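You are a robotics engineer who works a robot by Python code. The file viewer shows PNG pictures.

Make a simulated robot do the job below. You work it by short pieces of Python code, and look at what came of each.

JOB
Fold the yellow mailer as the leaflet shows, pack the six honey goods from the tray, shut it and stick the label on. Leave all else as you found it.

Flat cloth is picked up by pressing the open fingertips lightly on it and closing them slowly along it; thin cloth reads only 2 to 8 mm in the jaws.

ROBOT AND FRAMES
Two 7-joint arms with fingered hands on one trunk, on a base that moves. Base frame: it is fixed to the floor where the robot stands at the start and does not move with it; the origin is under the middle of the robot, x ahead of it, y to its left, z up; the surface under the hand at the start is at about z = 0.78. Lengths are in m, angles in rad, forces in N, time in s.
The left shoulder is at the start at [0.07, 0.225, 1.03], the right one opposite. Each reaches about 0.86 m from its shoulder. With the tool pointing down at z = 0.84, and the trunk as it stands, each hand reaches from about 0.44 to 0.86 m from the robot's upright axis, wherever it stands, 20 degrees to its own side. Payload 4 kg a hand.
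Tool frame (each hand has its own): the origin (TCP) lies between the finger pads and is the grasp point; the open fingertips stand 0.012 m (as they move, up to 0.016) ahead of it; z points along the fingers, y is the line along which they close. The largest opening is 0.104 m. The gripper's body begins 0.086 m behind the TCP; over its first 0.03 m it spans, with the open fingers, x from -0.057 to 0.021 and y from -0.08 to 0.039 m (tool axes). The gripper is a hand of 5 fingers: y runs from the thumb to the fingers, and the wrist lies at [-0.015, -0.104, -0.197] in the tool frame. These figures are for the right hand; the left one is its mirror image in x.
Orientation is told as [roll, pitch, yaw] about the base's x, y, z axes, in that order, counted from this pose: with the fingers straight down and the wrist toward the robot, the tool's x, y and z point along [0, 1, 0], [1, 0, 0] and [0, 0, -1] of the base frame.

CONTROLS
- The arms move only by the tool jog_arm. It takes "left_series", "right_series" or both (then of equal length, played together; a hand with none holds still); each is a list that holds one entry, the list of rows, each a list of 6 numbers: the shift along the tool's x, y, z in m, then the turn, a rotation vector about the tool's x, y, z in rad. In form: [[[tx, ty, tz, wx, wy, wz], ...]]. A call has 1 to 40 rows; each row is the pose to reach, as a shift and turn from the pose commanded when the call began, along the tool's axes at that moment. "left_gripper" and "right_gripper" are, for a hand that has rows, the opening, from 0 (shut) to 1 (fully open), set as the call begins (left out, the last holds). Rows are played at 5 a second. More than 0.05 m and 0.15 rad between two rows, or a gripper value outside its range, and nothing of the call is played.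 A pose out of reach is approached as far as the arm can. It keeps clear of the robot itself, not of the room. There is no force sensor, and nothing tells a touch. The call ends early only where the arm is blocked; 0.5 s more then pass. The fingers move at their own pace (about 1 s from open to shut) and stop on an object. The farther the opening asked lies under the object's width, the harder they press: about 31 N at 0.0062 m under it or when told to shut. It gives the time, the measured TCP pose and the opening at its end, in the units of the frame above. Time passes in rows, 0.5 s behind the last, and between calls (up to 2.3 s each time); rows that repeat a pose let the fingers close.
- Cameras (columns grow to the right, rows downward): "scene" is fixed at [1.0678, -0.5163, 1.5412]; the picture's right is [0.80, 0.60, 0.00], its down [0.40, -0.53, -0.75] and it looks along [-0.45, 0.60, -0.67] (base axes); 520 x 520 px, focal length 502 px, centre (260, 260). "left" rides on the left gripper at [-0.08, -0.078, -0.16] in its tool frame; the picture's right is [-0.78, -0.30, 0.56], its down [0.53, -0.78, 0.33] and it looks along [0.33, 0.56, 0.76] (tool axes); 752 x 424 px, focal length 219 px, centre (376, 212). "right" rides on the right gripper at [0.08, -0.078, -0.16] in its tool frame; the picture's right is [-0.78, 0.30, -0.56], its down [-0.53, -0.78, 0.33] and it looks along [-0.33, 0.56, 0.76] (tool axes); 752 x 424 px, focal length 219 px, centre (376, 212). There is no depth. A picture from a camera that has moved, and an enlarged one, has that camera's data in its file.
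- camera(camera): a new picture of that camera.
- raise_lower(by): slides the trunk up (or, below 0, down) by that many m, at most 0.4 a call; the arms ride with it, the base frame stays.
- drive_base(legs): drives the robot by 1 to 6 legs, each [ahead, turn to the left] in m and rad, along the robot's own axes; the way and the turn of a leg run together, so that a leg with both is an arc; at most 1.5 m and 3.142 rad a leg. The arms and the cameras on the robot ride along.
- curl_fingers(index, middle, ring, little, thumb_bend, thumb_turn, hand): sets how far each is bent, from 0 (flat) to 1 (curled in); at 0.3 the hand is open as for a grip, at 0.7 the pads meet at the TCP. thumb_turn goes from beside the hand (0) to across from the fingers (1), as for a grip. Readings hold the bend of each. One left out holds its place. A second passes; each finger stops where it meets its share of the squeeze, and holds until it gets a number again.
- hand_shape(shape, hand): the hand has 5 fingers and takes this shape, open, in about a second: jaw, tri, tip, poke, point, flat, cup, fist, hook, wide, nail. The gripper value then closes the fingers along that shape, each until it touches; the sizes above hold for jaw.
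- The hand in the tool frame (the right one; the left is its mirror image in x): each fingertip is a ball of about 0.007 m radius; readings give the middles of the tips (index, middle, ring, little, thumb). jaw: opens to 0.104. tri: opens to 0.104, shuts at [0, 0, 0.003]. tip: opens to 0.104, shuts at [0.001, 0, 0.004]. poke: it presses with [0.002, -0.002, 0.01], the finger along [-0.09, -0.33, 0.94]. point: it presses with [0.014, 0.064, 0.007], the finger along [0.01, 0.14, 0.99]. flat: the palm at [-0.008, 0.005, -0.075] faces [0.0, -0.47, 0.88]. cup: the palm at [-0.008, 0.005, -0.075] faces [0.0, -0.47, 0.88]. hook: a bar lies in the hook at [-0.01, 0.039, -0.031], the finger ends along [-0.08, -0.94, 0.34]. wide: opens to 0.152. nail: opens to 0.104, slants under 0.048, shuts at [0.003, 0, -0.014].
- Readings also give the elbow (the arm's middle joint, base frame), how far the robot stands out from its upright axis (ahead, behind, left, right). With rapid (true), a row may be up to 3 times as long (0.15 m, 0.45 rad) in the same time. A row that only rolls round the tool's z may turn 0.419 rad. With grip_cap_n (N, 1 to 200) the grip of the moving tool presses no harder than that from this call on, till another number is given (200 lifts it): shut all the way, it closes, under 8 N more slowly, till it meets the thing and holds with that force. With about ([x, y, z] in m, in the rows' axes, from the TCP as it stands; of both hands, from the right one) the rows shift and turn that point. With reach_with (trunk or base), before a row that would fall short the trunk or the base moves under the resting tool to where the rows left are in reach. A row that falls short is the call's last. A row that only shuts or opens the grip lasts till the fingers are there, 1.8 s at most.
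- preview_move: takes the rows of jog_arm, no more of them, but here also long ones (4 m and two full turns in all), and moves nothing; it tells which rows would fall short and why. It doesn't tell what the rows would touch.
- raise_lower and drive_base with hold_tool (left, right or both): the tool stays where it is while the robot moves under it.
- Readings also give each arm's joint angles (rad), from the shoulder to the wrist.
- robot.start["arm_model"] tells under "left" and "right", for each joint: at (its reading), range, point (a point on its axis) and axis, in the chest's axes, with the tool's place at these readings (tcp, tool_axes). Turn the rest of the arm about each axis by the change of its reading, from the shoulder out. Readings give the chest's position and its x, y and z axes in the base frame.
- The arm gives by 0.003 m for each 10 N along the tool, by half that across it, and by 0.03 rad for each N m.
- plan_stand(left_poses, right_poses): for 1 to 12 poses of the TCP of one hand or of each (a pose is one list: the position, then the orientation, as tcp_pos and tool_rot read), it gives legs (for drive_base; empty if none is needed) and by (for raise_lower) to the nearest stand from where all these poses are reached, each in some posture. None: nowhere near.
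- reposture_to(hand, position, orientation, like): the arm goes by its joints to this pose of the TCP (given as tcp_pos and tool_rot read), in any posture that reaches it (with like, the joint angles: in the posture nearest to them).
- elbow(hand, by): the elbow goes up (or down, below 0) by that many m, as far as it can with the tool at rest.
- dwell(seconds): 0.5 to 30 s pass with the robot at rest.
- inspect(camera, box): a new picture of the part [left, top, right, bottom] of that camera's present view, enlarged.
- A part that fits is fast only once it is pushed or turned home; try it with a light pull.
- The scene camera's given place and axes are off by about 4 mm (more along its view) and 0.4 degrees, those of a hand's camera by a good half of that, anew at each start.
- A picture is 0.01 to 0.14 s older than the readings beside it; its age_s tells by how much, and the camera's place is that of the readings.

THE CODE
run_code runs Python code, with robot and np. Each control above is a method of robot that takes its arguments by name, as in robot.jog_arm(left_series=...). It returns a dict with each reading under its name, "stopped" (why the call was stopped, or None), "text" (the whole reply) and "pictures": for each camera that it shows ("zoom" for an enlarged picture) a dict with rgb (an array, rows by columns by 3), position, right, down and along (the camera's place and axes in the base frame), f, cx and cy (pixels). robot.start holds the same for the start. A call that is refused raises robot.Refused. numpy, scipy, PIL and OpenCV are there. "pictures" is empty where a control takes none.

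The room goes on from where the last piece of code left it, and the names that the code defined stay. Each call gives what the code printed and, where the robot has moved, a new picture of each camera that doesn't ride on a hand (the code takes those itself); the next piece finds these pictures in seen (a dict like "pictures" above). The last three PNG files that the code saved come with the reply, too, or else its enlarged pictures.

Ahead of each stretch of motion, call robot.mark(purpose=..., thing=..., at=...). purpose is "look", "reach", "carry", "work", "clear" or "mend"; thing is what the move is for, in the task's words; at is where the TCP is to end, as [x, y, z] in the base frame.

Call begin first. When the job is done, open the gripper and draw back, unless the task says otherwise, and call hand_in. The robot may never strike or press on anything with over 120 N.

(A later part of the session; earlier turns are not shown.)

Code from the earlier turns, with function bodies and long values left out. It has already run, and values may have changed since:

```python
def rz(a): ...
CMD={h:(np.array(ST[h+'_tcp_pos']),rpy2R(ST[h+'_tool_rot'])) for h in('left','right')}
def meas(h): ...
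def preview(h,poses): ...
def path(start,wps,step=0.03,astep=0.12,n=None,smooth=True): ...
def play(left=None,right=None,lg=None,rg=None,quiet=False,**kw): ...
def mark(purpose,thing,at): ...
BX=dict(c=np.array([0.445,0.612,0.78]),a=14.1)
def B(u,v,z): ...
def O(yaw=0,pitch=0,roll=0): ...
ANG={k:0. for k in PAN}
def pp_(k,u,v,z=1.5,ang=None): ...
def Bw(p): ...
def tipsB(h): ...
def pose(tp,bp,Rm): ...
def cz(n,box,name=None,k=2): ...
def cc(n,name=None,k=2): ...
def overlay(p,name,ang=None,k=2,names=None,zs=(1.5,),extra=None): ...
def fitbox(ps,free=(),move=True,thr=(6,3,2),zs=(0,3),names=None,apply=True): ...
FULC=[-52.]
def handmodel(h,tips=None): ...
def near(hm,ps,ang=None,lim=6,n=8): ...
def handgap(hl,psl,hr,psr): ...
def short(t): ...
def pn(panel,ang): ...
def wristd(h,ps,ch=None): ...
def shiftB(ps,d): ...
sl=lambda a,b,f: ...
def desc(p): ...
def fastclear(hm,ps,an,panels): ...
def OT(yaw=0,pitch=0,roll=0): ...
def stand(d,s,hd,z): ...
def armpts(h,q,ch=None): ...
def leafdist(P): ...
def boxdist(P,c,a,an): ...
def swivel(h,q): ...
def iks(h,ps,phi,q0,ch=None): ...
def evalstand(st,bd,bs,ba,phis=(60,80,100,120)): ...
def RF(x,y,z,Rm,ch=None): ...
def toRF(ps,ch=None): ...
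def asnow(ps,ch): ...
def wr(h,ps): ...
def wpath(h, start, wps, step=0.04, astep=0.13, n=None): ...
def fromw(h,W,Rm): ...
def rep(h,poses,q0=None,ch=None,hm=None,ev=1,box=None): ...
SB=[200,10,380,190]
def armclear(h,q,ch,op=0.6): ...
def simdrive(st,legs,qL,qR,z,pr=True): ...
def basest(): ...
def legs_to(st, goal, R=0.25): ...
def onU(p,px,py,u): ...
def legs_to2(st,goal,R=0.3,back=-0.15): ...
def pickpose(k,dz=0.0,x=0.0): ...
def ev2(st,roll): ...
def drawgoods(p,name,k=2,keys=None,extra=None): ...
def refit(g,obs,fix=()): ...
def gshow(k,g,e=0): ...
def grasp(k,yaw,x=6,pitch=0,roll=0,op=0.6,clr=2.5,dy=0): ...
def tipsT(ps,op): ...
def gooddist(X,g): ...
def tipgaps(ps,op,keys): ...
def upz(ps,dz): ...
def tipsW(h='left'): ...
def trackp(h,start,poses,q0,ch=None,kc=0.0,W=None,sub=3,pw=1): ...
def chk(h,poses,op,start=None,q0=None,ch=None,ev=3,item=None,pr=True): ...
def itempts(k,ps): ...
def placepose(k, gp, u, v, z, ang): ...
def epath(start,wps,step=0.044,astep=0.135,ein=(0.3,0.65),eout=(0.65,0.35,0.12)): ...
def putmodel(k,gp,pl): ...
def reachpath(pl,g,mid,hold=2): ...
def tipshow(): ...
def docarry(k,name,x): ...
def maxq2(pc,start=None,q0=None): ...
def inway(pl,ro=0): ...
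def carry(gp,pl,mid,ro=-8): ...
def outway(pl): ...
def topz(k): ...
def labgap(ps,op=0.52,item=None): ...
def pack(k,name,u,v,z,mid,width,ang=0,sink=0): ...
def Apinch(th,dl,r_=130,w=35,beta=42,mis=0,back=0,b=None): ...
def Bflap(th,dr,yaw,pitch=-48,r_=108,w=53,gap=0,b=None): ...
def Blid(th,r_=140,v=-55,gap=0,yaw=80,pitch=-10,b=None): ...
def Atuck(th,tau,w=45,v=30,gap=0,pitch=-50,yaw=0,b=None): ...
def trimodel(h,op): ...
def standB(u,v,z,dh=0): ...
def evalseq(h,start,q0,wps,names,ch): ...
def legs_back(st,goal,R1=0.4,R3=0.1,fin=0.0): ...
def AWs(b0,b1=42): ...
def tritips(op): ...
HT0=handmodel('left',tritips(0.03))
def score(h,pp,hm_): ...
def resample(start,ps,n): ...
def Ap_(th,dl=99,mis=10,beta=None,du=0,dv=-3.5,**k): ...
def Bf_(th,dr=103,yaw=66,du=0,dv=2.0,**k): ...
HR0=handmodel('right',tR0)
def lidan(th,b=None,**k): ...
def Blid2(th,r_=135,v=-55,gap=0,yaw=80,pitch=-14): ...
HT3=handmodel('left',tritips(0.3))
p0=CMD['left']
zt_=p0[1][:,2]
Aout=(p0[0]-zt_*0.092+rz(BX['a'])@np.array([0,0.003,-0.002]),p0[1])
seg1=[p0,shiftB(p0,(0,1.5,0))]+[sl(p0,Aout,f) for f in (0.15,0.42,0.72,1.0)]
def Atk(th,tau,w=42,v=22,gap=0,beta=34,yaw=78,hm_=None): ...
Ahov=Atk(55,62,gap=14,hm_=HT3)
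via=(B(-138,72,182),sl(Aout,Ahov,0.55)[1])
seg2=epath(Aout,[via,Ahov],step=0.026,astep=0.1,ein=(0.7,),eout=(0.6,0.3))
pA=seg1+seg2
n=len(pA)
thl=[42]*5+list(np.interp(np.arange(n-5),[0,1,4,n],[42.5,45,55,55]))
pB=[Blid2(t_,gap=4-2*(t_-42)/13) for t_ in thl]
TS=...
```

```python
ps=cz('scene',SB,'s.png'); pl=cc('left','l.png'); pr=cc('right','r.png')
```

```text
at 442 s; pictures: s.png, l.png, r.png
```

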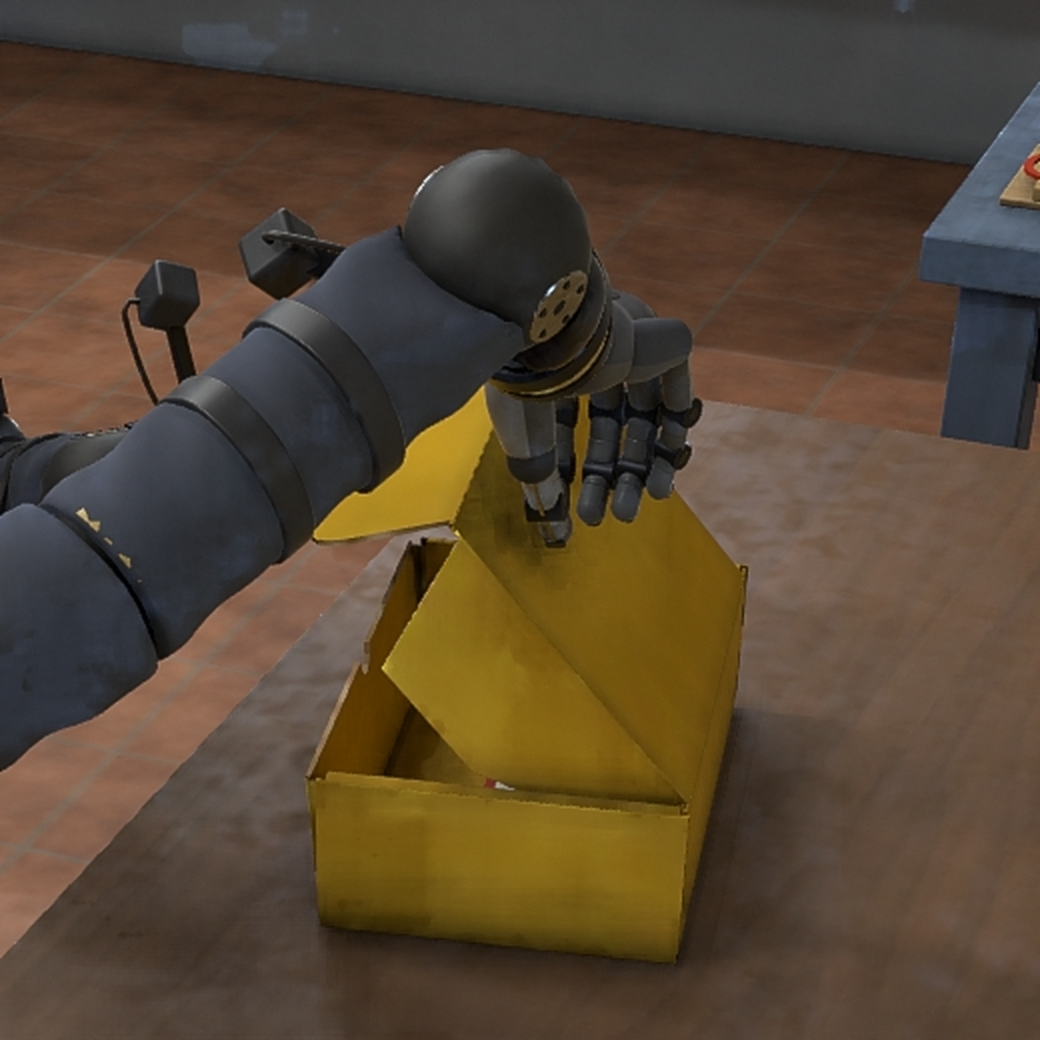

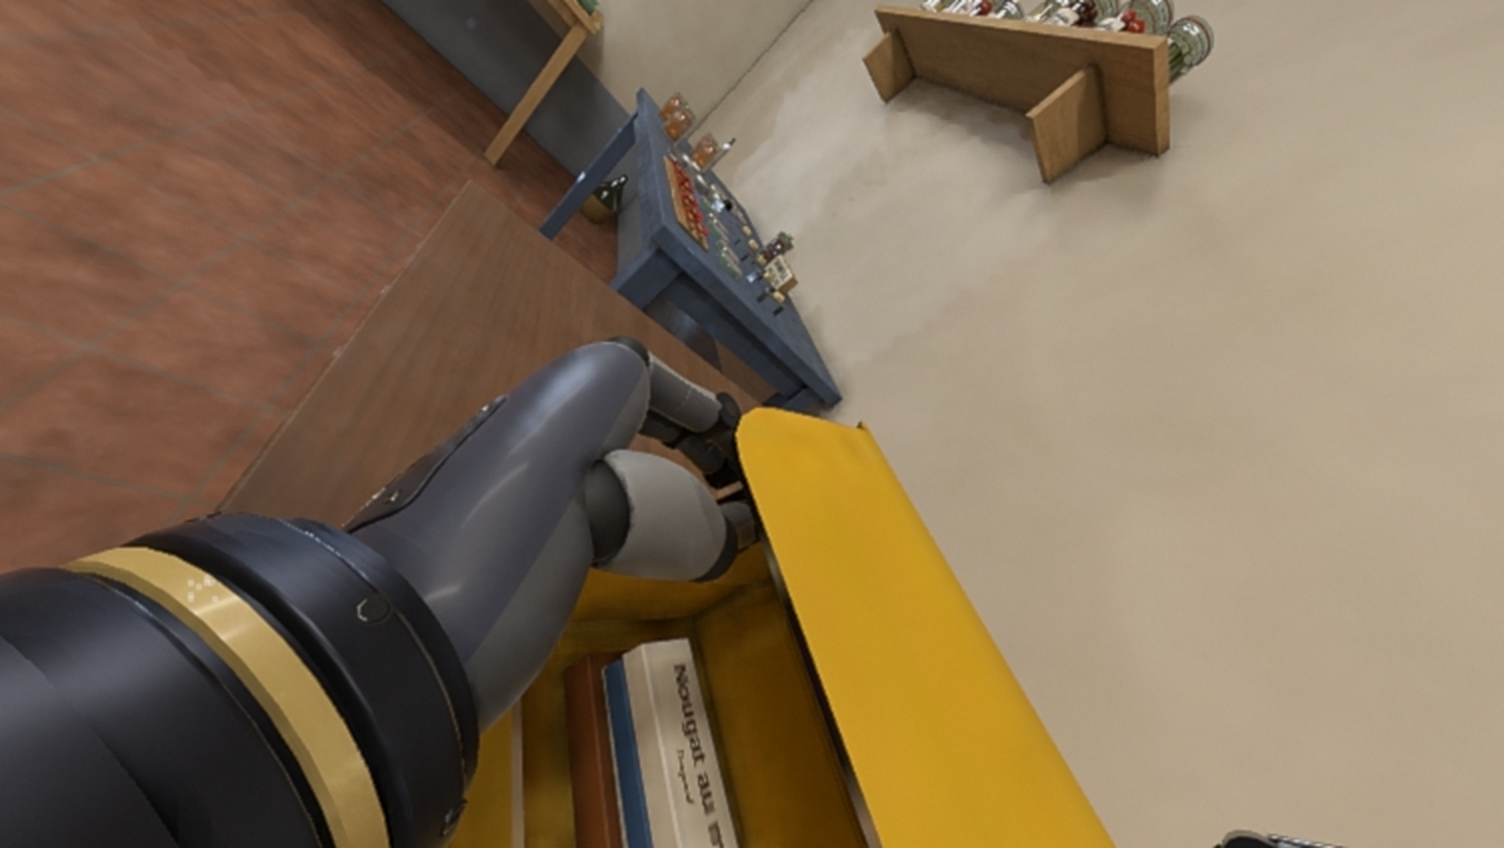

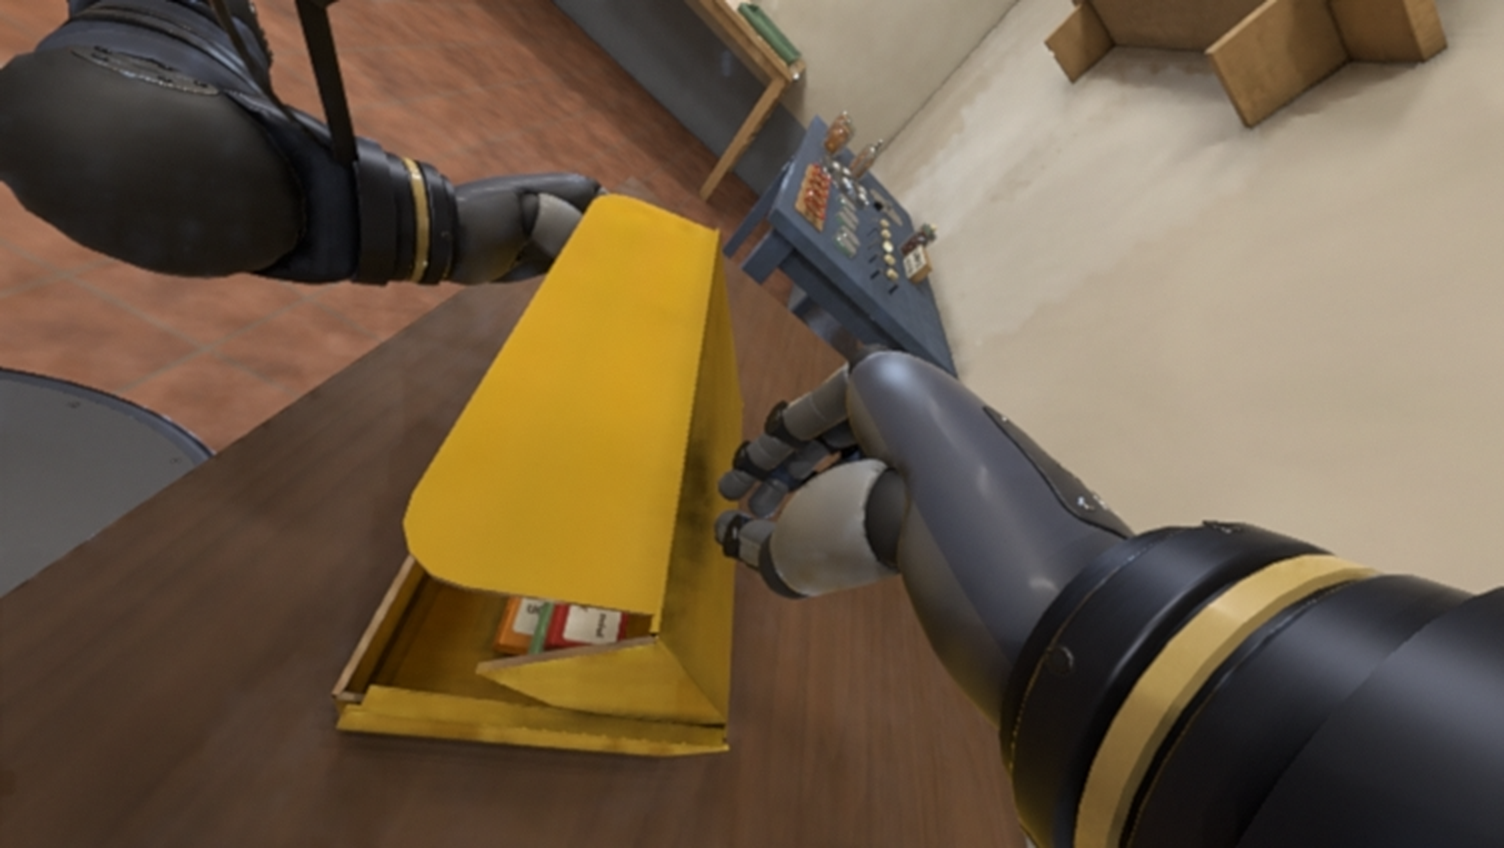

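```python
print([desc(p) for p in seg1]); print(desc(Aout),desc(Ahov))
TS=[(55,62,42,34),(55,75,42,32),(56,90,42,28),(58,102,42,24),(61,110,42,20),(65,110,38,18),(70,106,30,16),(73,102,24,15)]
for v_ in (22,40,55):
    Ah=Atk(55,62,v=v_,gap=14,hm_=HT3)
    for via in [(-138,72,182),(-128,88,180),(-124,95,178)]:
        V=(Bw(via),sl(Aout,Ah,0.5)[1])
        pa=seg1+path(Aout,[V,Ah],0.03,0.12)
        pa2=pa+[Atk(th,ta,w,v=v_,beta=be) for th,ta,w,be in TS]
        print(v_,via,len(pa),short(preview('left',pa2)))
```

```text
[([-27.0, 111.0, 150.0], [89.0, -1.0, -88.0]), ([-27.0, 112.0, 150.0], [89.0, -1.0, -88.0]), ([-41.0, 112.0, 150.0], [89.0, -1.0, -88.0]), ([-66.0, 113.0, 150.0], [89.0, -1.0, -88.0]), ([-93.0, 115.0, 151.0], [89.0, -1.0, -88.0]), ([-119.0, 116.0, 151.0], [89.0, -1.0, -88.0])]
([-119.0, 116.0, 151.0], [89.0, -1.0, -88.0]) ([-104.0, 23.0, 184.0], [78.0, 0.0, -56.0])
22 (-138, 72, 182) 11 left hand would fall short: row 8, 9 (row 8: the arm would meet the robot's body; short by 0.022 m and 0.122 rad; another posture of the arm reaches the last pose; with reach_with the robot looks for a place from which the rows are in reach)
22 (-128, 88, 180) 11 every row is in reach
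22 (-124, 95, 178) 11 every row is in reach
40 (-138, 72, 182) 11 left hand would fall short: row 8, 9 (row 8: the arm would meet the robot's body; short by 0.022 m and 0.122 rad; another posture of the arm reaches the last pose; with reach_with the robot looks for a place from which the rows are in reach)
40 (-128, 88, 180) 11 every row is in reach
40 (-124, 95, 178) 11 every row is in reach
55 (-138, 72, 182) 11 left hand would fall short: row 8, 9 (row 8: the arm would meet the robot's body; short by 0.022 m and 0.122 rad; another posture of the arm reaches the last pose; with reach_with the robot looks for a place from which the rows are in reach)
55 (-128, 88, 180) 11 every row is in reach
55 (-124, 95, 178) 11 every row is in reach
at 442 s; pictures: scene
```

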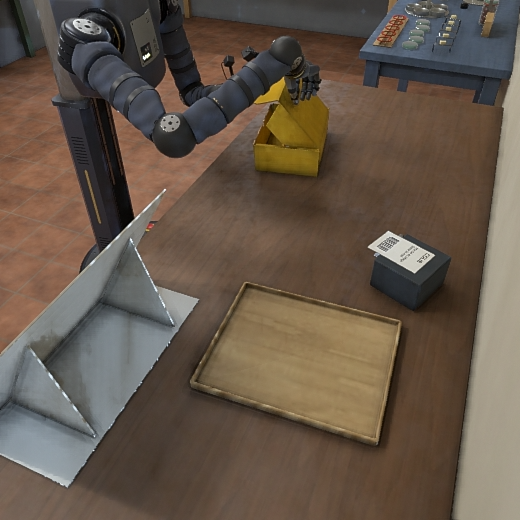

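```python
v_=30
Ahov=Atk(55,62,v=v_,gap=14,hm_=HT3)
V=(Bw((-128,88,180)),sl(Aout,Ahov,0.5)[1])
pa=seg1+path(Aout,[V,Ahov],0.03,0.12)
print(len(pa))
ths=[42]*6+[42,43,46,51,55]
ths=ths[:len(pa)]
pB=[Blid2(th,gap=4 if th==42 else 2) for th in ths]
for i,(a,b,th) in enumerate(zip(pa,pB,ths)):
    an=lidan(th,tuck=62)
    print(i,desc(a),th,near(HT3,a,an,lim=25,n=3),'|',handgap(HT3,a,HR0,b))
print(short(preview('right',pB)),short(preview('left',pa)))
for th,ta,w,be in TS:
    a=Atk(th,ta,w,v=v_,beta=be);an=lidan(th,tuck=ta);b=Blid2(th)
    print(th,ta,desc(a),near(HT0,a,an,lim=15,n=4),'|',handgap(HT0,a,HR0,b),'tip',pp_('tuck',332.6+72,0,1.5,an).round(),desc(b))
```

```text
11
0 ([-27.0, 111.0, 150.0], [89.0, -1.0, -88.0]) 42 ringM-dustL:4o ringD-dustL:4o indexD-dustL:4o | (133, 'thumbP', 'indexD')
1 ([-27.0, 112.0, 150.0], [89.0, -1.0, -88.0]) 42 ringM-dustL:4o ringD-dustL:4o indexD-dustL:5o | (134, 'thumbP', 'indexD')
2 ([-41.0, 112.0, 150.0], [89.0, -1.0, -88.0]) 42 indexD-dustL:6o middleD-dustL:9o indexM-dustL:15o | (139, 'thumbP', 'indexD')
3 ([-66.0, 113.0, 150.0], [89.0, -1.0, -88.0]) 42 middleD-dustL:14o indexD-dustL:16o thumbD-dustL:21i | (151, 'thumbD', 'indexD')
4 ([-93.0, 115.0, 151.0], [89.0, -1.0, -88.0]) 42  | (165, 'thumbD', 'indexD')
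5 ([-119.0, 116.0, 151.0], [89.0, -1.0, -88.0]) 42  | (181, 'thumbD', 'indexD')
6 ([-123.0, 106.0, 166.0], [87.0, -1.0, -82.0]) 42 thumbD-tuck:24i | (175, 'thumbD', 'indexD')
7 ([-126.0, 95.0, 177.0], [84.0, -1.0, -75.0]) 43 indexD-tuck:17o thumbD-tuck:21o middleD-tuck:25i | (166, 'thumbD', 'indexM')
8 ([-128.0, 80.0, 181.0], [82.0, -1.0, -69.0]) 46 middleD-tuck:14o indexD-tuck:14o thumbD-tuck:19o | (153, 'thumbD', 'indexM')
9 ([-119.0, 58.0, 183.0], [80.0, -1.0, -62.0]) 51 middleD-tuck:10o middleM-tuck:19o thumbD-tuck:20o | (125, 'thumbD', 'indexM')
10 ([-104.0, 31.0, 184.0], [78.0, 0.0, -56.0]) 55 middleD-tuck:14o indexD-tuck:23o middleM-tuck:23o | (92, 'thumbD', 'indexM')
every row is in reach every row is in reach
55 62 ([-97.0, 31.0, 170.0], [78.0, 0.0, -56.0]) middleD-tuck:0o thumbD-tuck:8o indexD-tuck:9o middleM-tuck:10o | (93, 'thumbD', 'indexM') tip [-115.    0.  142.] ([-13.0, -65.0, 164.0], [80.0, -14.0, 0.0])
55 75 ([-94.0, 31.0, 160.0], [78.0, 0.0, -58.0]) middleD-tuck:-0o indexD-tuck:6o thumbD-tuck:7o middleM-tuck:10o | (93, 'thumbD', 'indexD') tip [-106.    0.  128.] ([-13.0, -65.0, 164.0], [80.0, -14.0, 0.0])
56 90 ([-89.0, 31.0, 145.0], [78.0, -0.0, -62.0]) middleD-tuck:-0o indexD-tuck:2o thumbD-tuck:6o middleM-tuck:10o | (90, 'thumbD', 'indexD') tip [-93.   0. 112.] ([-15.0, -65.0, 162.0], [80.0, -14.0, 0.0])
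58 102 ([-84.0, 31.0, 133.0], [78.0, -0.0, -66.0]) indexD-tuck:0o middleD-tuck:1o thumbD-tuck:5o middleM-tuck:11o | (86, 'thumbD', 'indexD') tip [-80.   0.  99.] ([-17.0, -65.0, 158.0], [80.0, -14.0, 0.0])
61 110 ([-82.0, 31.0, 121.0], [78.0, 0.0, -70.0]) indexD-tuck:0o middleD-tuck:3o thumbD-tuck:7o middleM-tuck:12o | (85, 'thumbD', 'indexD') tip [-71.   0.  88.] ([-21.0, -65.0, 153.0], [80.0, -14.0, 0.0])
65 110 ([-85.0, 31.0, 113.0], [78.0, 0.0, -72.0]) indexD-tuck:0o middleD-tuck:3o thumbD-tuck:7o middleM-tuck:13o | (84, 'thumbD', 'indexD') tip [-72.   0.  77.] ([-26.0, -65.0, 145.0], [80.0, -14.0, 0.0])
70 106 ([-89.0, 31.0, 107.0], [78.0, 0.0, -74.0]) indexD-tuck:0o middleD-tuck:3o thumbD-tuck:7o middleD-front:12i | (82, 'thumbD', 'indexD') tip [-76.   0.  63.] ([-31.0, -65.0, 135.0], [80.0, -14.0, 0.0])
73 102 ([-92.0, 31.0, 105.0], [78.0, 0.0, -75.0]) indexD-tuck:-0o middleD-tuck:3o thumbD-tuck:7o indexD-lid:9i | (81, 'thumbD', 'indexD') tip [-80.   0.  55.] ([-34.0, -65.0, 129.0], [80.0, -14.0, 0.0])
at 442 s; pictures: scene
```

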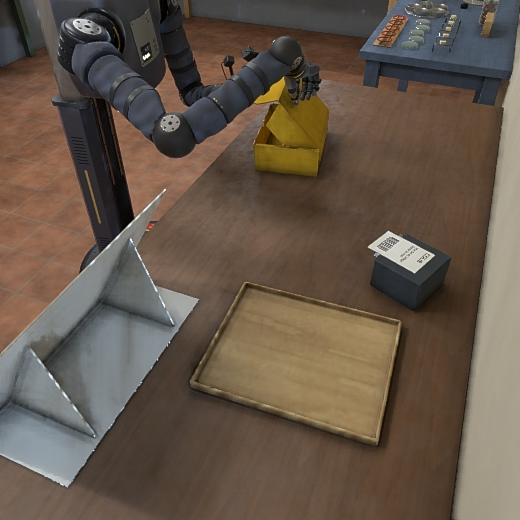

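```python
mark('reach','tuck flap of the yellow mailer',Ahov[0])
r=play(left=pa,right=pB,lg=0.3)
print(tipsB('left').round(),tipsB('right').round())
```

```text
left tcp [0.2335 0.605  0.9605] rpy [-55.9  -0.3 103.3] err mm [ 4.   0.6 -3.6] deg [0.3 0.1 0. ] gap 0.0328 q [ 0.21 -0.11 -0.97  2.34 -1.19 -2.01  1.86]
right tcp [0.3542 0.5577 0.9467] rpy [ -0.3 -14.  105.4] err mm [ 0.5 -0.   1. ] deg [ 0.1 -0.3  0. ] gap 0.003 q [ 1.09  0.61 -0.98  1.75 -1.53  1.12  2.65]
[[ -87.   50.  186.]
 [ -98.   53.  171.]
 [-161.   35.  190.]
 [-172.   36.  186.]
 [-102.    6.  178.]] [[-16. -55. 165.]
 [  1. -57. 165.]
 [ 17. -60. 169.]
 [ 33. -65. 181.]
 [-13. -73. 161.]]
at 446 s; pictures: scene
```

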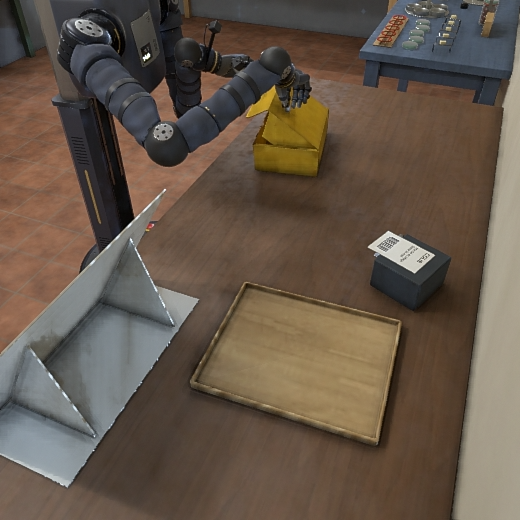

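```python
ps=cz('scene',SB,'s.png'); pl=cc('left','l.png'); pr=cc('right','r.png')
ANG.update(lidan(55,tuck=62,dustL=90))
fitbox([ps,pl,pr],free=('lid','tuck','back'),apply=False)
```

```text
fit dxy,da [ 0.54 -1.36 -0.31] {'lid': 53.6, 'tuck': 61.1, 'back': 91.4} n [192, 165, 200] of [255, 240, 257] med 0.37
at 446 s; pictures: s.png, l.png, r.png
```

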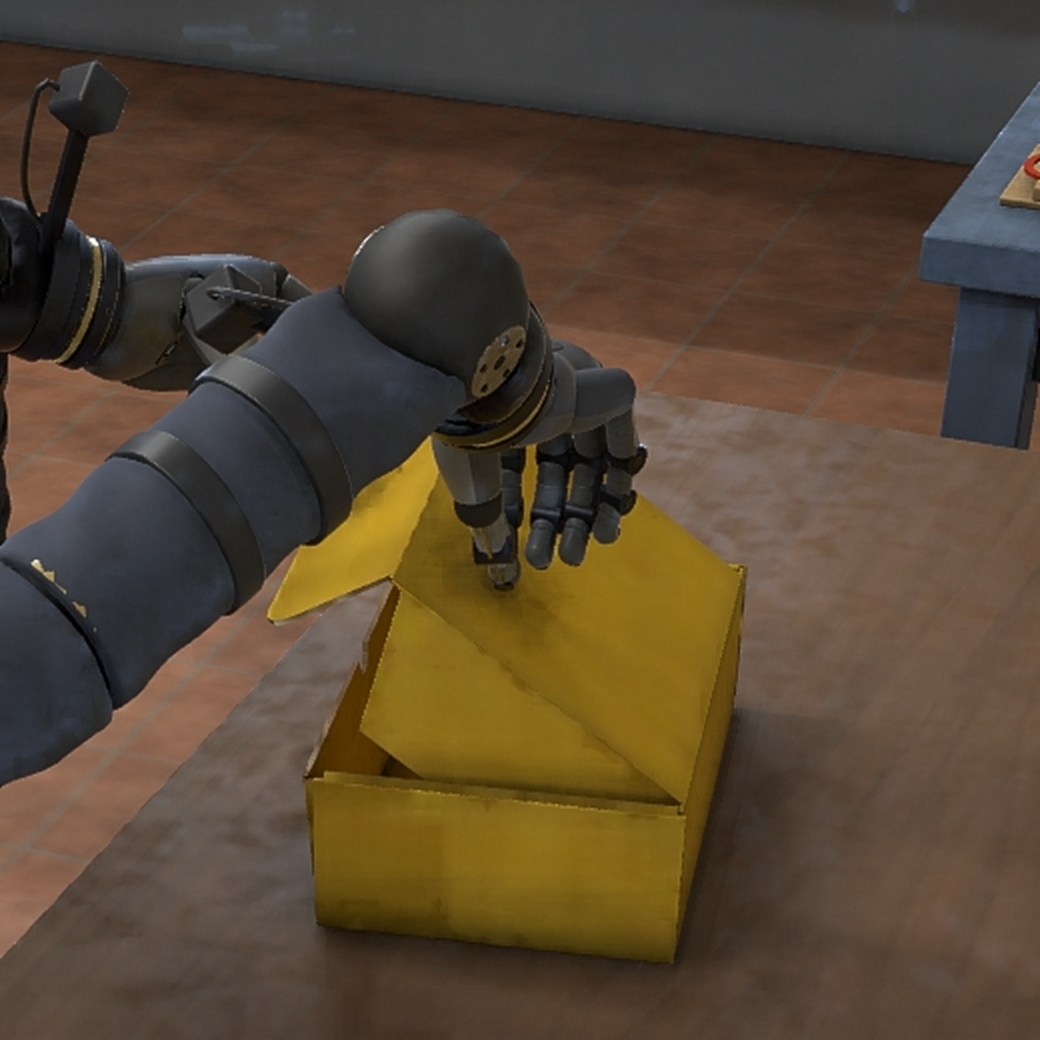

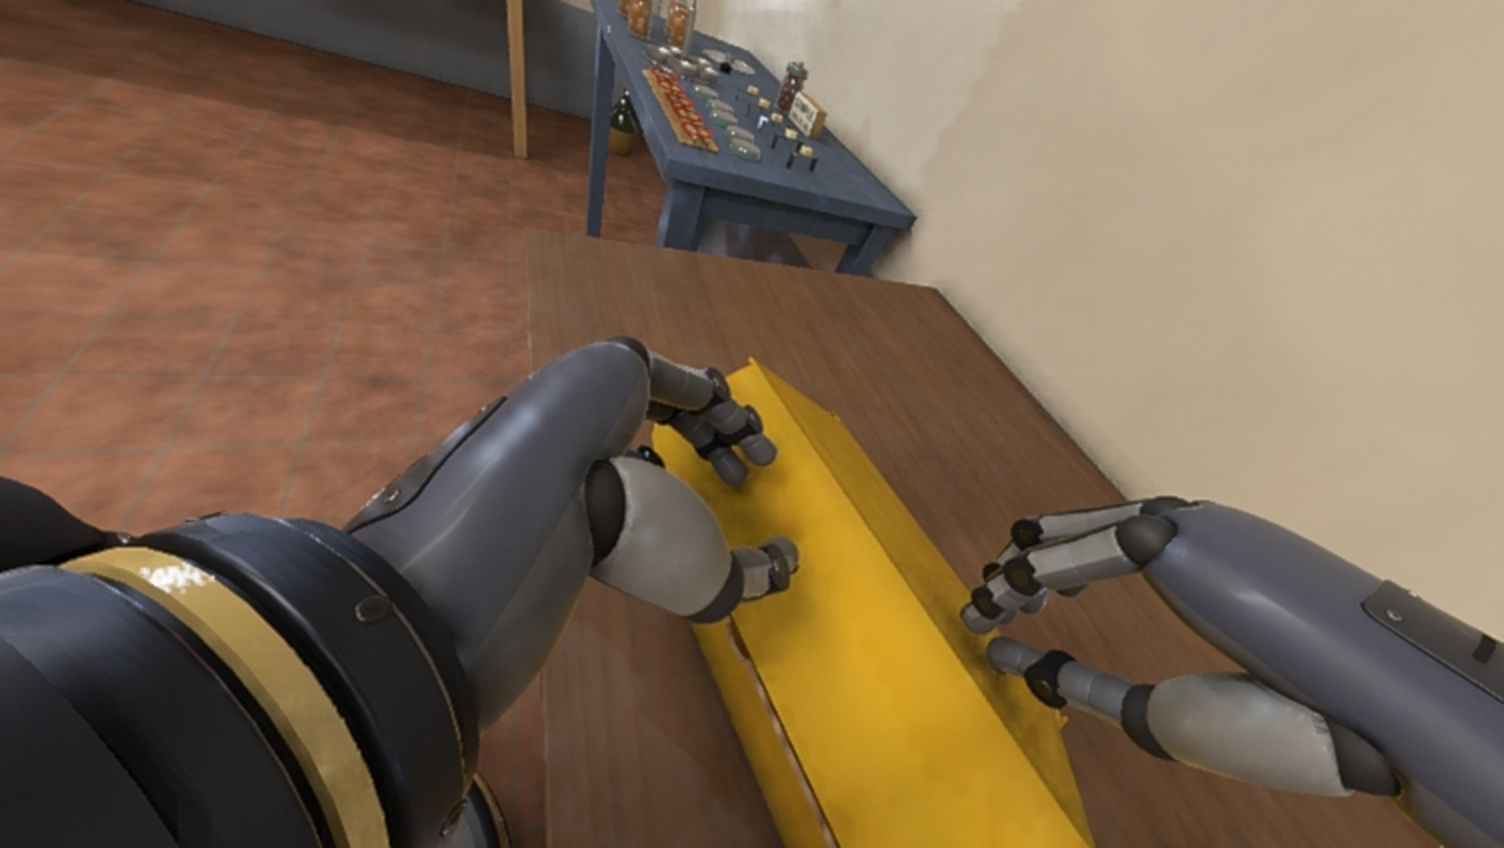

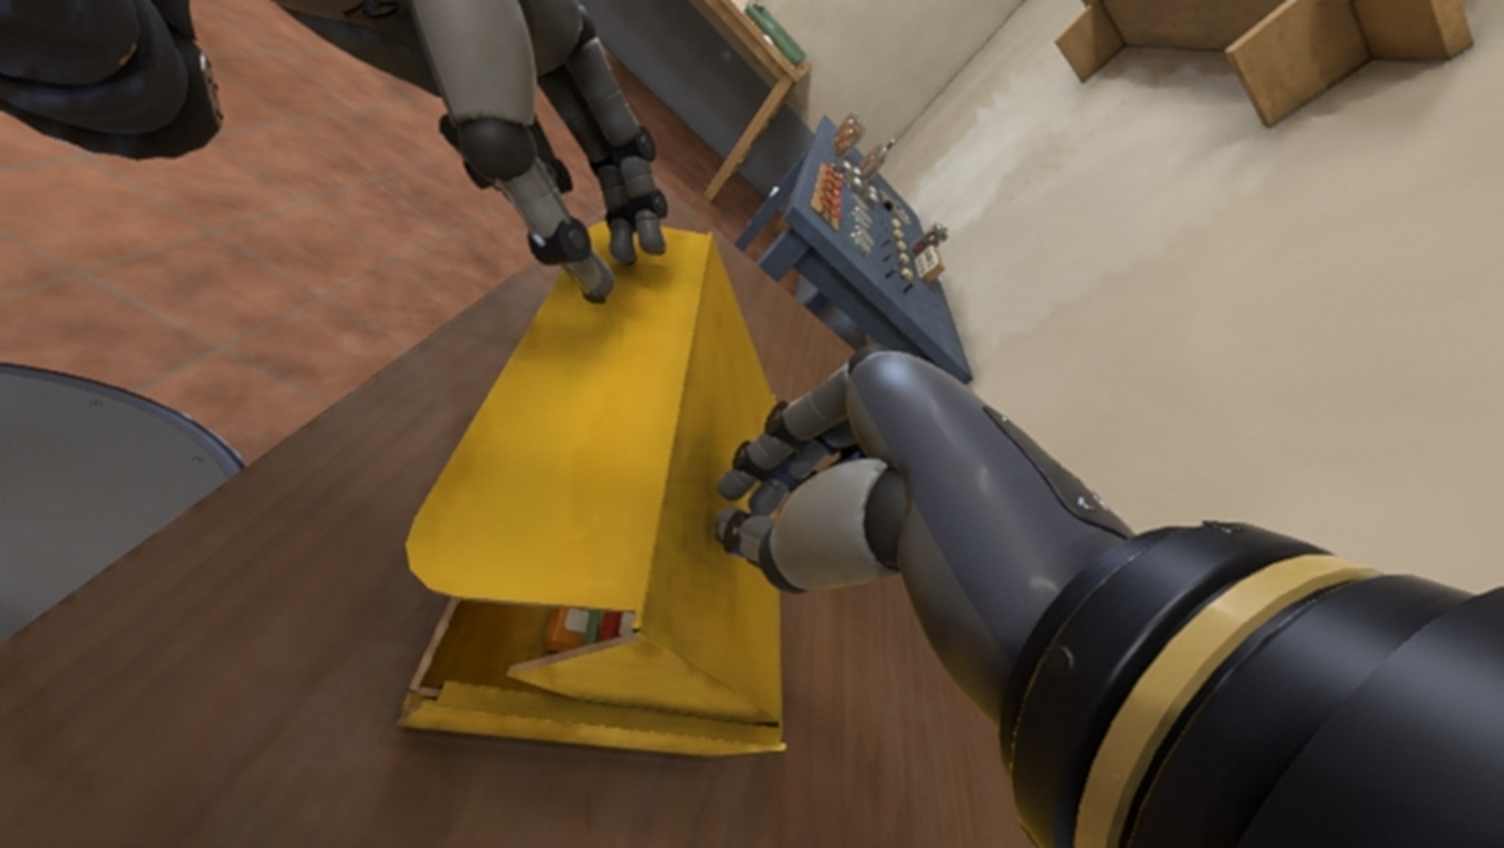

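```python
fitbox([ps,pl,pr],free=('lid','tuck','back'),apply=True)
TS1=[(55,62,42,32),(55,70,42,31),(55,79,42,30),(55.5,88,42,28),(56,96,42,26),(57,102,42,24),(57.5,105,42,23)]
pa=[Atk(th,ta,w,v=v_,beta=be) for th,ta,w,be in TS1]
pB=[Blid2(th,gap=2) for th,ta,w,be in TS1]
t1,t2=preview('left',pa),preview('right',pB);print(short(t1),short(t2))
if t1.startswith('every') and t2.startswith('every'):
    mark('work','tuck flap of the yellow mailer',pa[-1][0])
    r=play(left=pa,right=pB,lg=0.03)
    print(tipsB('left').round(),tipsB('right').round())
```

```text
fit dxy,da [ 0.54 -1.36 -0.31] {'lid': 53.6, 'tuck': 61.1, 'back': 91.4} n [192, 165, 200] of [255, 240, 257] med 0.37
every row is in reach every row is in reach
left tcp [0.2503 0.6129 0.9105] rpy [-67.1  -0.5 103. ] err mm [-0.1 -0.3 -2.7] deg [0.5 0.  0.1] gap 0.0024 q [ 0.08  0.07 -0.98  2.22 -1.18 -1.75  2.28]
right tcp [0.3499 0.5554 0.9411] rpy [ -0.4 -13.9 105. ] err mm [-0.8  0.6 -0.1] deg [ 0.  -0.4 -0. ] gap 0.0049 q [ 1.08  0.62 -0.98  1.77 -1.54  1.1   2.67]
[[ -75.   36.  136.]
 [ -80.   39.  120.]
 [-143.   37.  129.]
 [-153.   37.  122.]
 [ -82.   21.  129.]] [[-21. -54. 159.]
 [ -3. -56. 159.]
 [ 12. -59. 163.]
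 [ 28. -63. 176.]
 [-17. -73. 157.]]
at 449 s; pictures: scene
```

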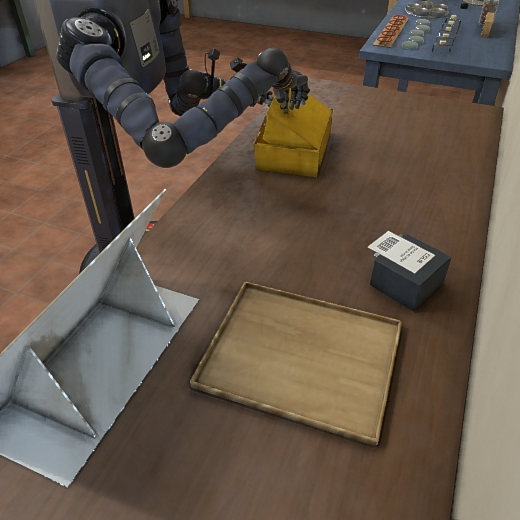

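```python
ps=cz('scene',SB,'s.png'); pl=cc('left','l.png'); pr=cc('right','r.png')
ANG.update(lidan(57.5,tuck=103,dustL=90))
fitbox([ps,pl,pr],free=('lid','tuck','back'),apply=False,thr=(10,6,3,2))
```

```text
fit dxy,da [ 6.82  3.94 -1.73] {'lid': 52.9, 'tuck': 98.8, 'back': 94.0} n [173, 227, 203] of [216, 279, 273] med 0.39
at 449 s; pictures: s.png, l.png, r.png
```

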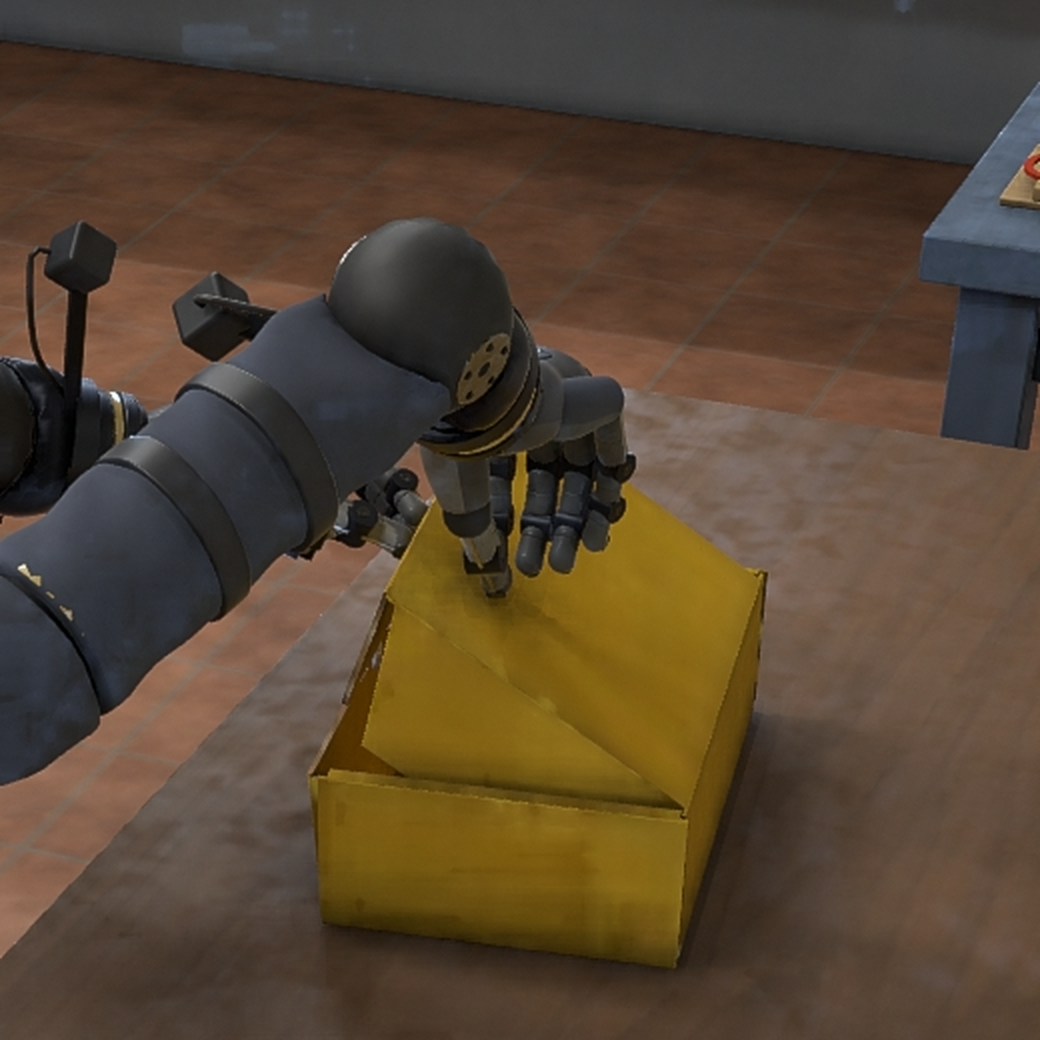

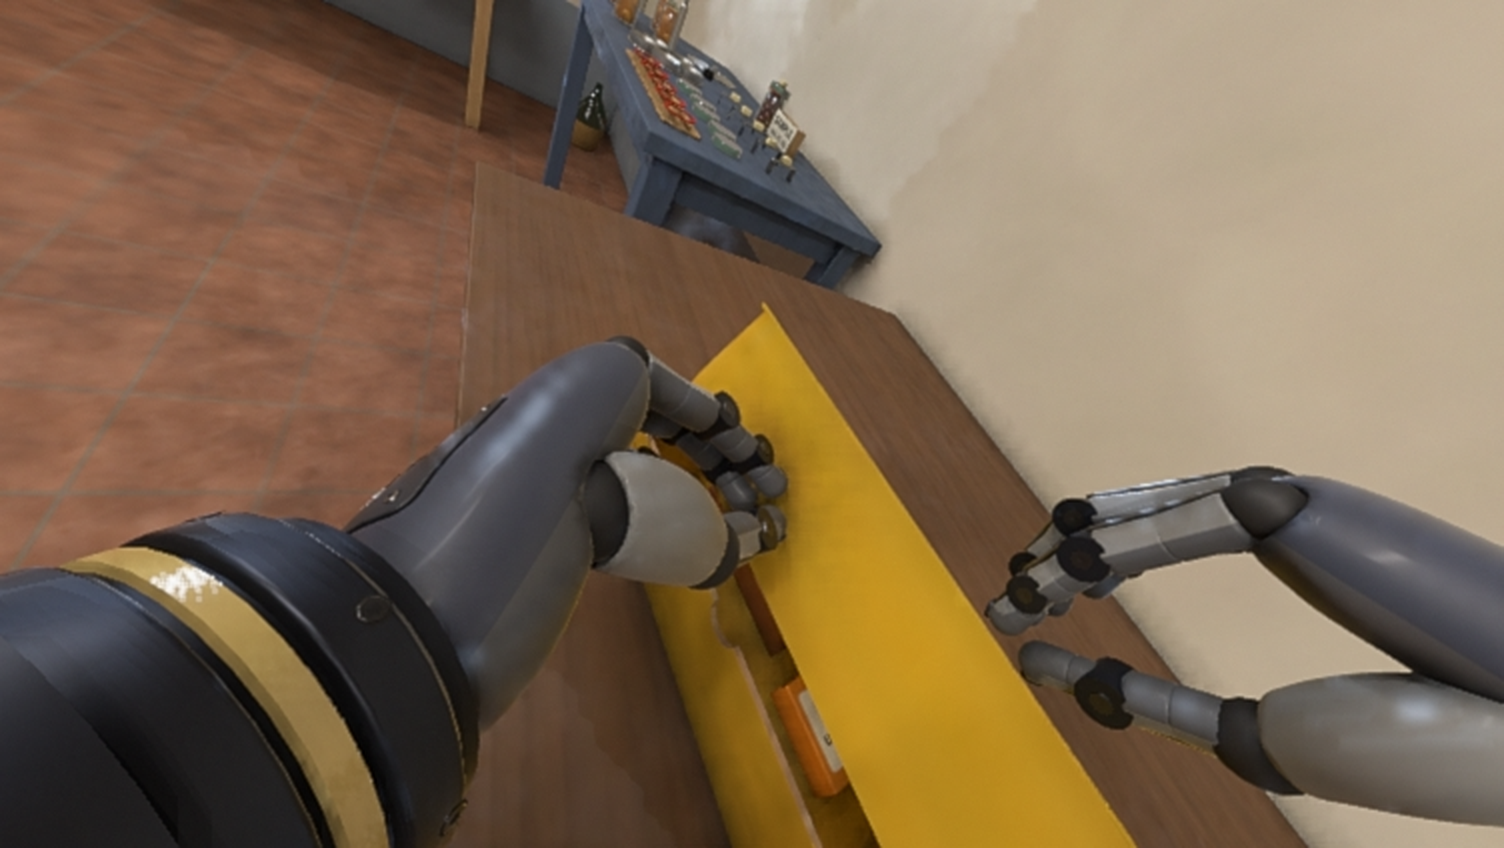

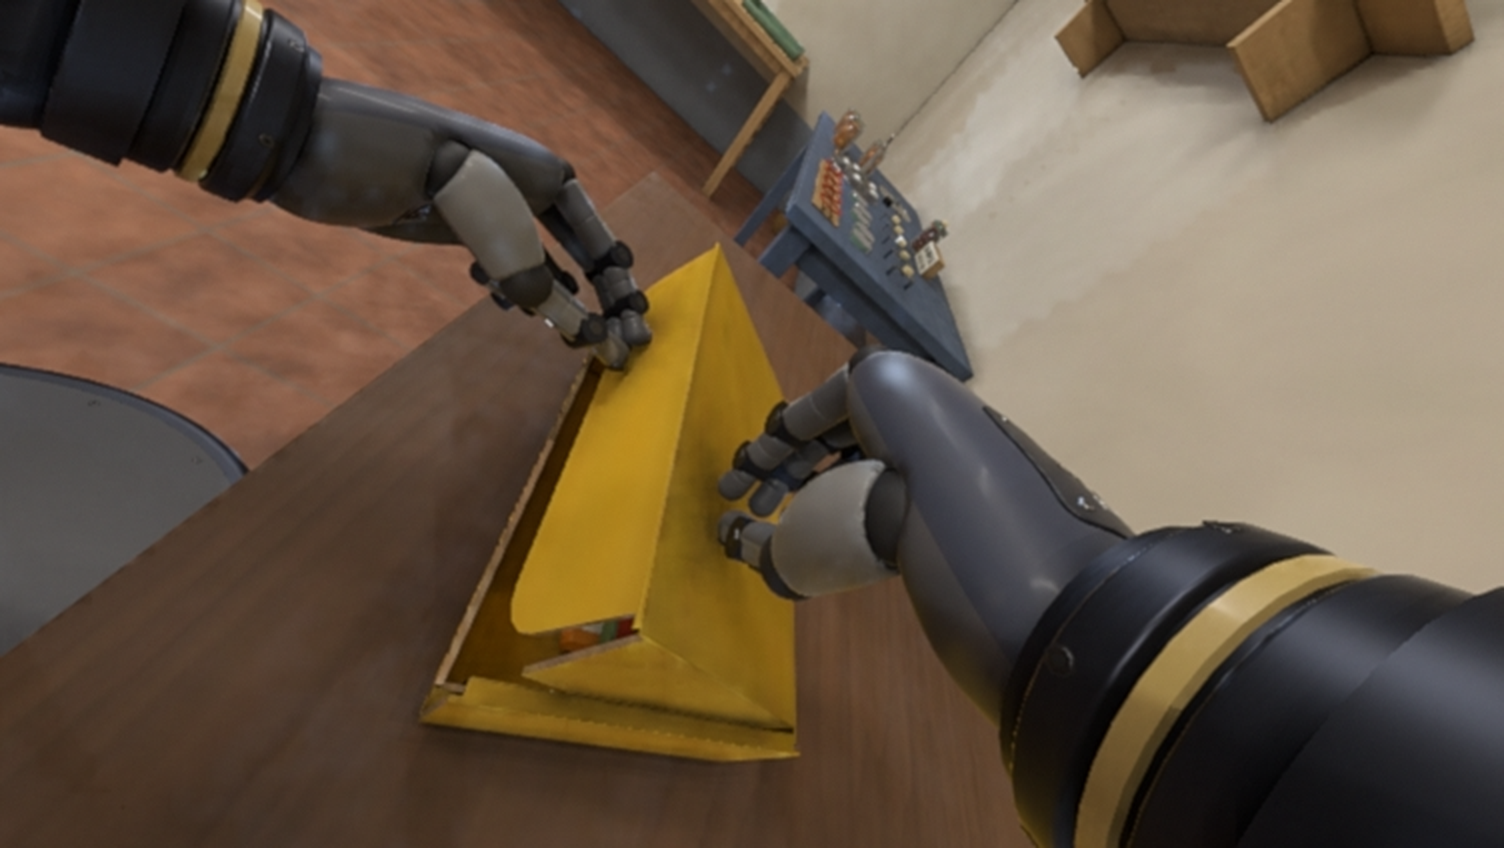

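```python
print(FULC)
FULC[0]=88.
x=fitbox([ps,pl,pr],free=('lid','tuck','back','front','tilt'),apply=True,thr=(10,6,3,2))
print(BX,ANG)
overlay(ps,'s.png');overlay(pl,'l.png');overlay(pr,'r.png')
print(tipsB('left').round(),tipsB('right').round())
print(near(handmodel('left'),meas('left')),'|',near(handmodel('right'),meas('right')))
print('tip',pp_('tuck',332.6+72,0,1.5).round(),'front top',pp_('front',-88-76,0,3).round())
```

```text
[-50]
fit dxy,da [ 6.12  1.8  -1.94] {'lid': 54.0, 'tuck': 98.9, 'back': 94.0, 'front': 86.0, 'tilt': -1.1} n [178, 229, 207] of [216, 279, 273] med 0.3
{'c': array([0.3436, 0.6218, 0.7802]), 'a': np.float64(23.01604263344818)} {'base': 0.0, 'front': np.float64(86.01498602866515), 'back': np.float64(93.97597511988229), 'lid': np.float64(53.99770964075947), 'tuck': np.float64(98.92034510533054), 'earFR': 90, 'earBR': 90, 'outR': 90, 'stripR': 92, 'inR': 88, 'dustR': 89, 'earFL': 90, 'earBL': 90, 'outL': 90, 'stripL': 88, 'inL': 92, 'dustL': 90, 'tilt': np.float64(-1.0773378766748114), 'roll': 0}
[[ -82.   34.  136.]
 [ -88.   37.  120.]
 [-150.   33.  129.]
 [-161.   33.  122.]
 [ -89.   19.  129.]] [[-25. -54. 159.]
 [ -8. -55. 159.]
 [  8. -58. 163.]
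 [ 24. -62. 176.]
 [-21. -73. 157.]]
middleD-tuck:-1o indexD-tuck:1o thumbD-tuck:3o | thumbD-lid:-0o indexD-lid:0o
tip [-87.   0. 104.] front top [-90.   0.  81.]
at 449 s; pictures: s.png, l.png, r.png
```

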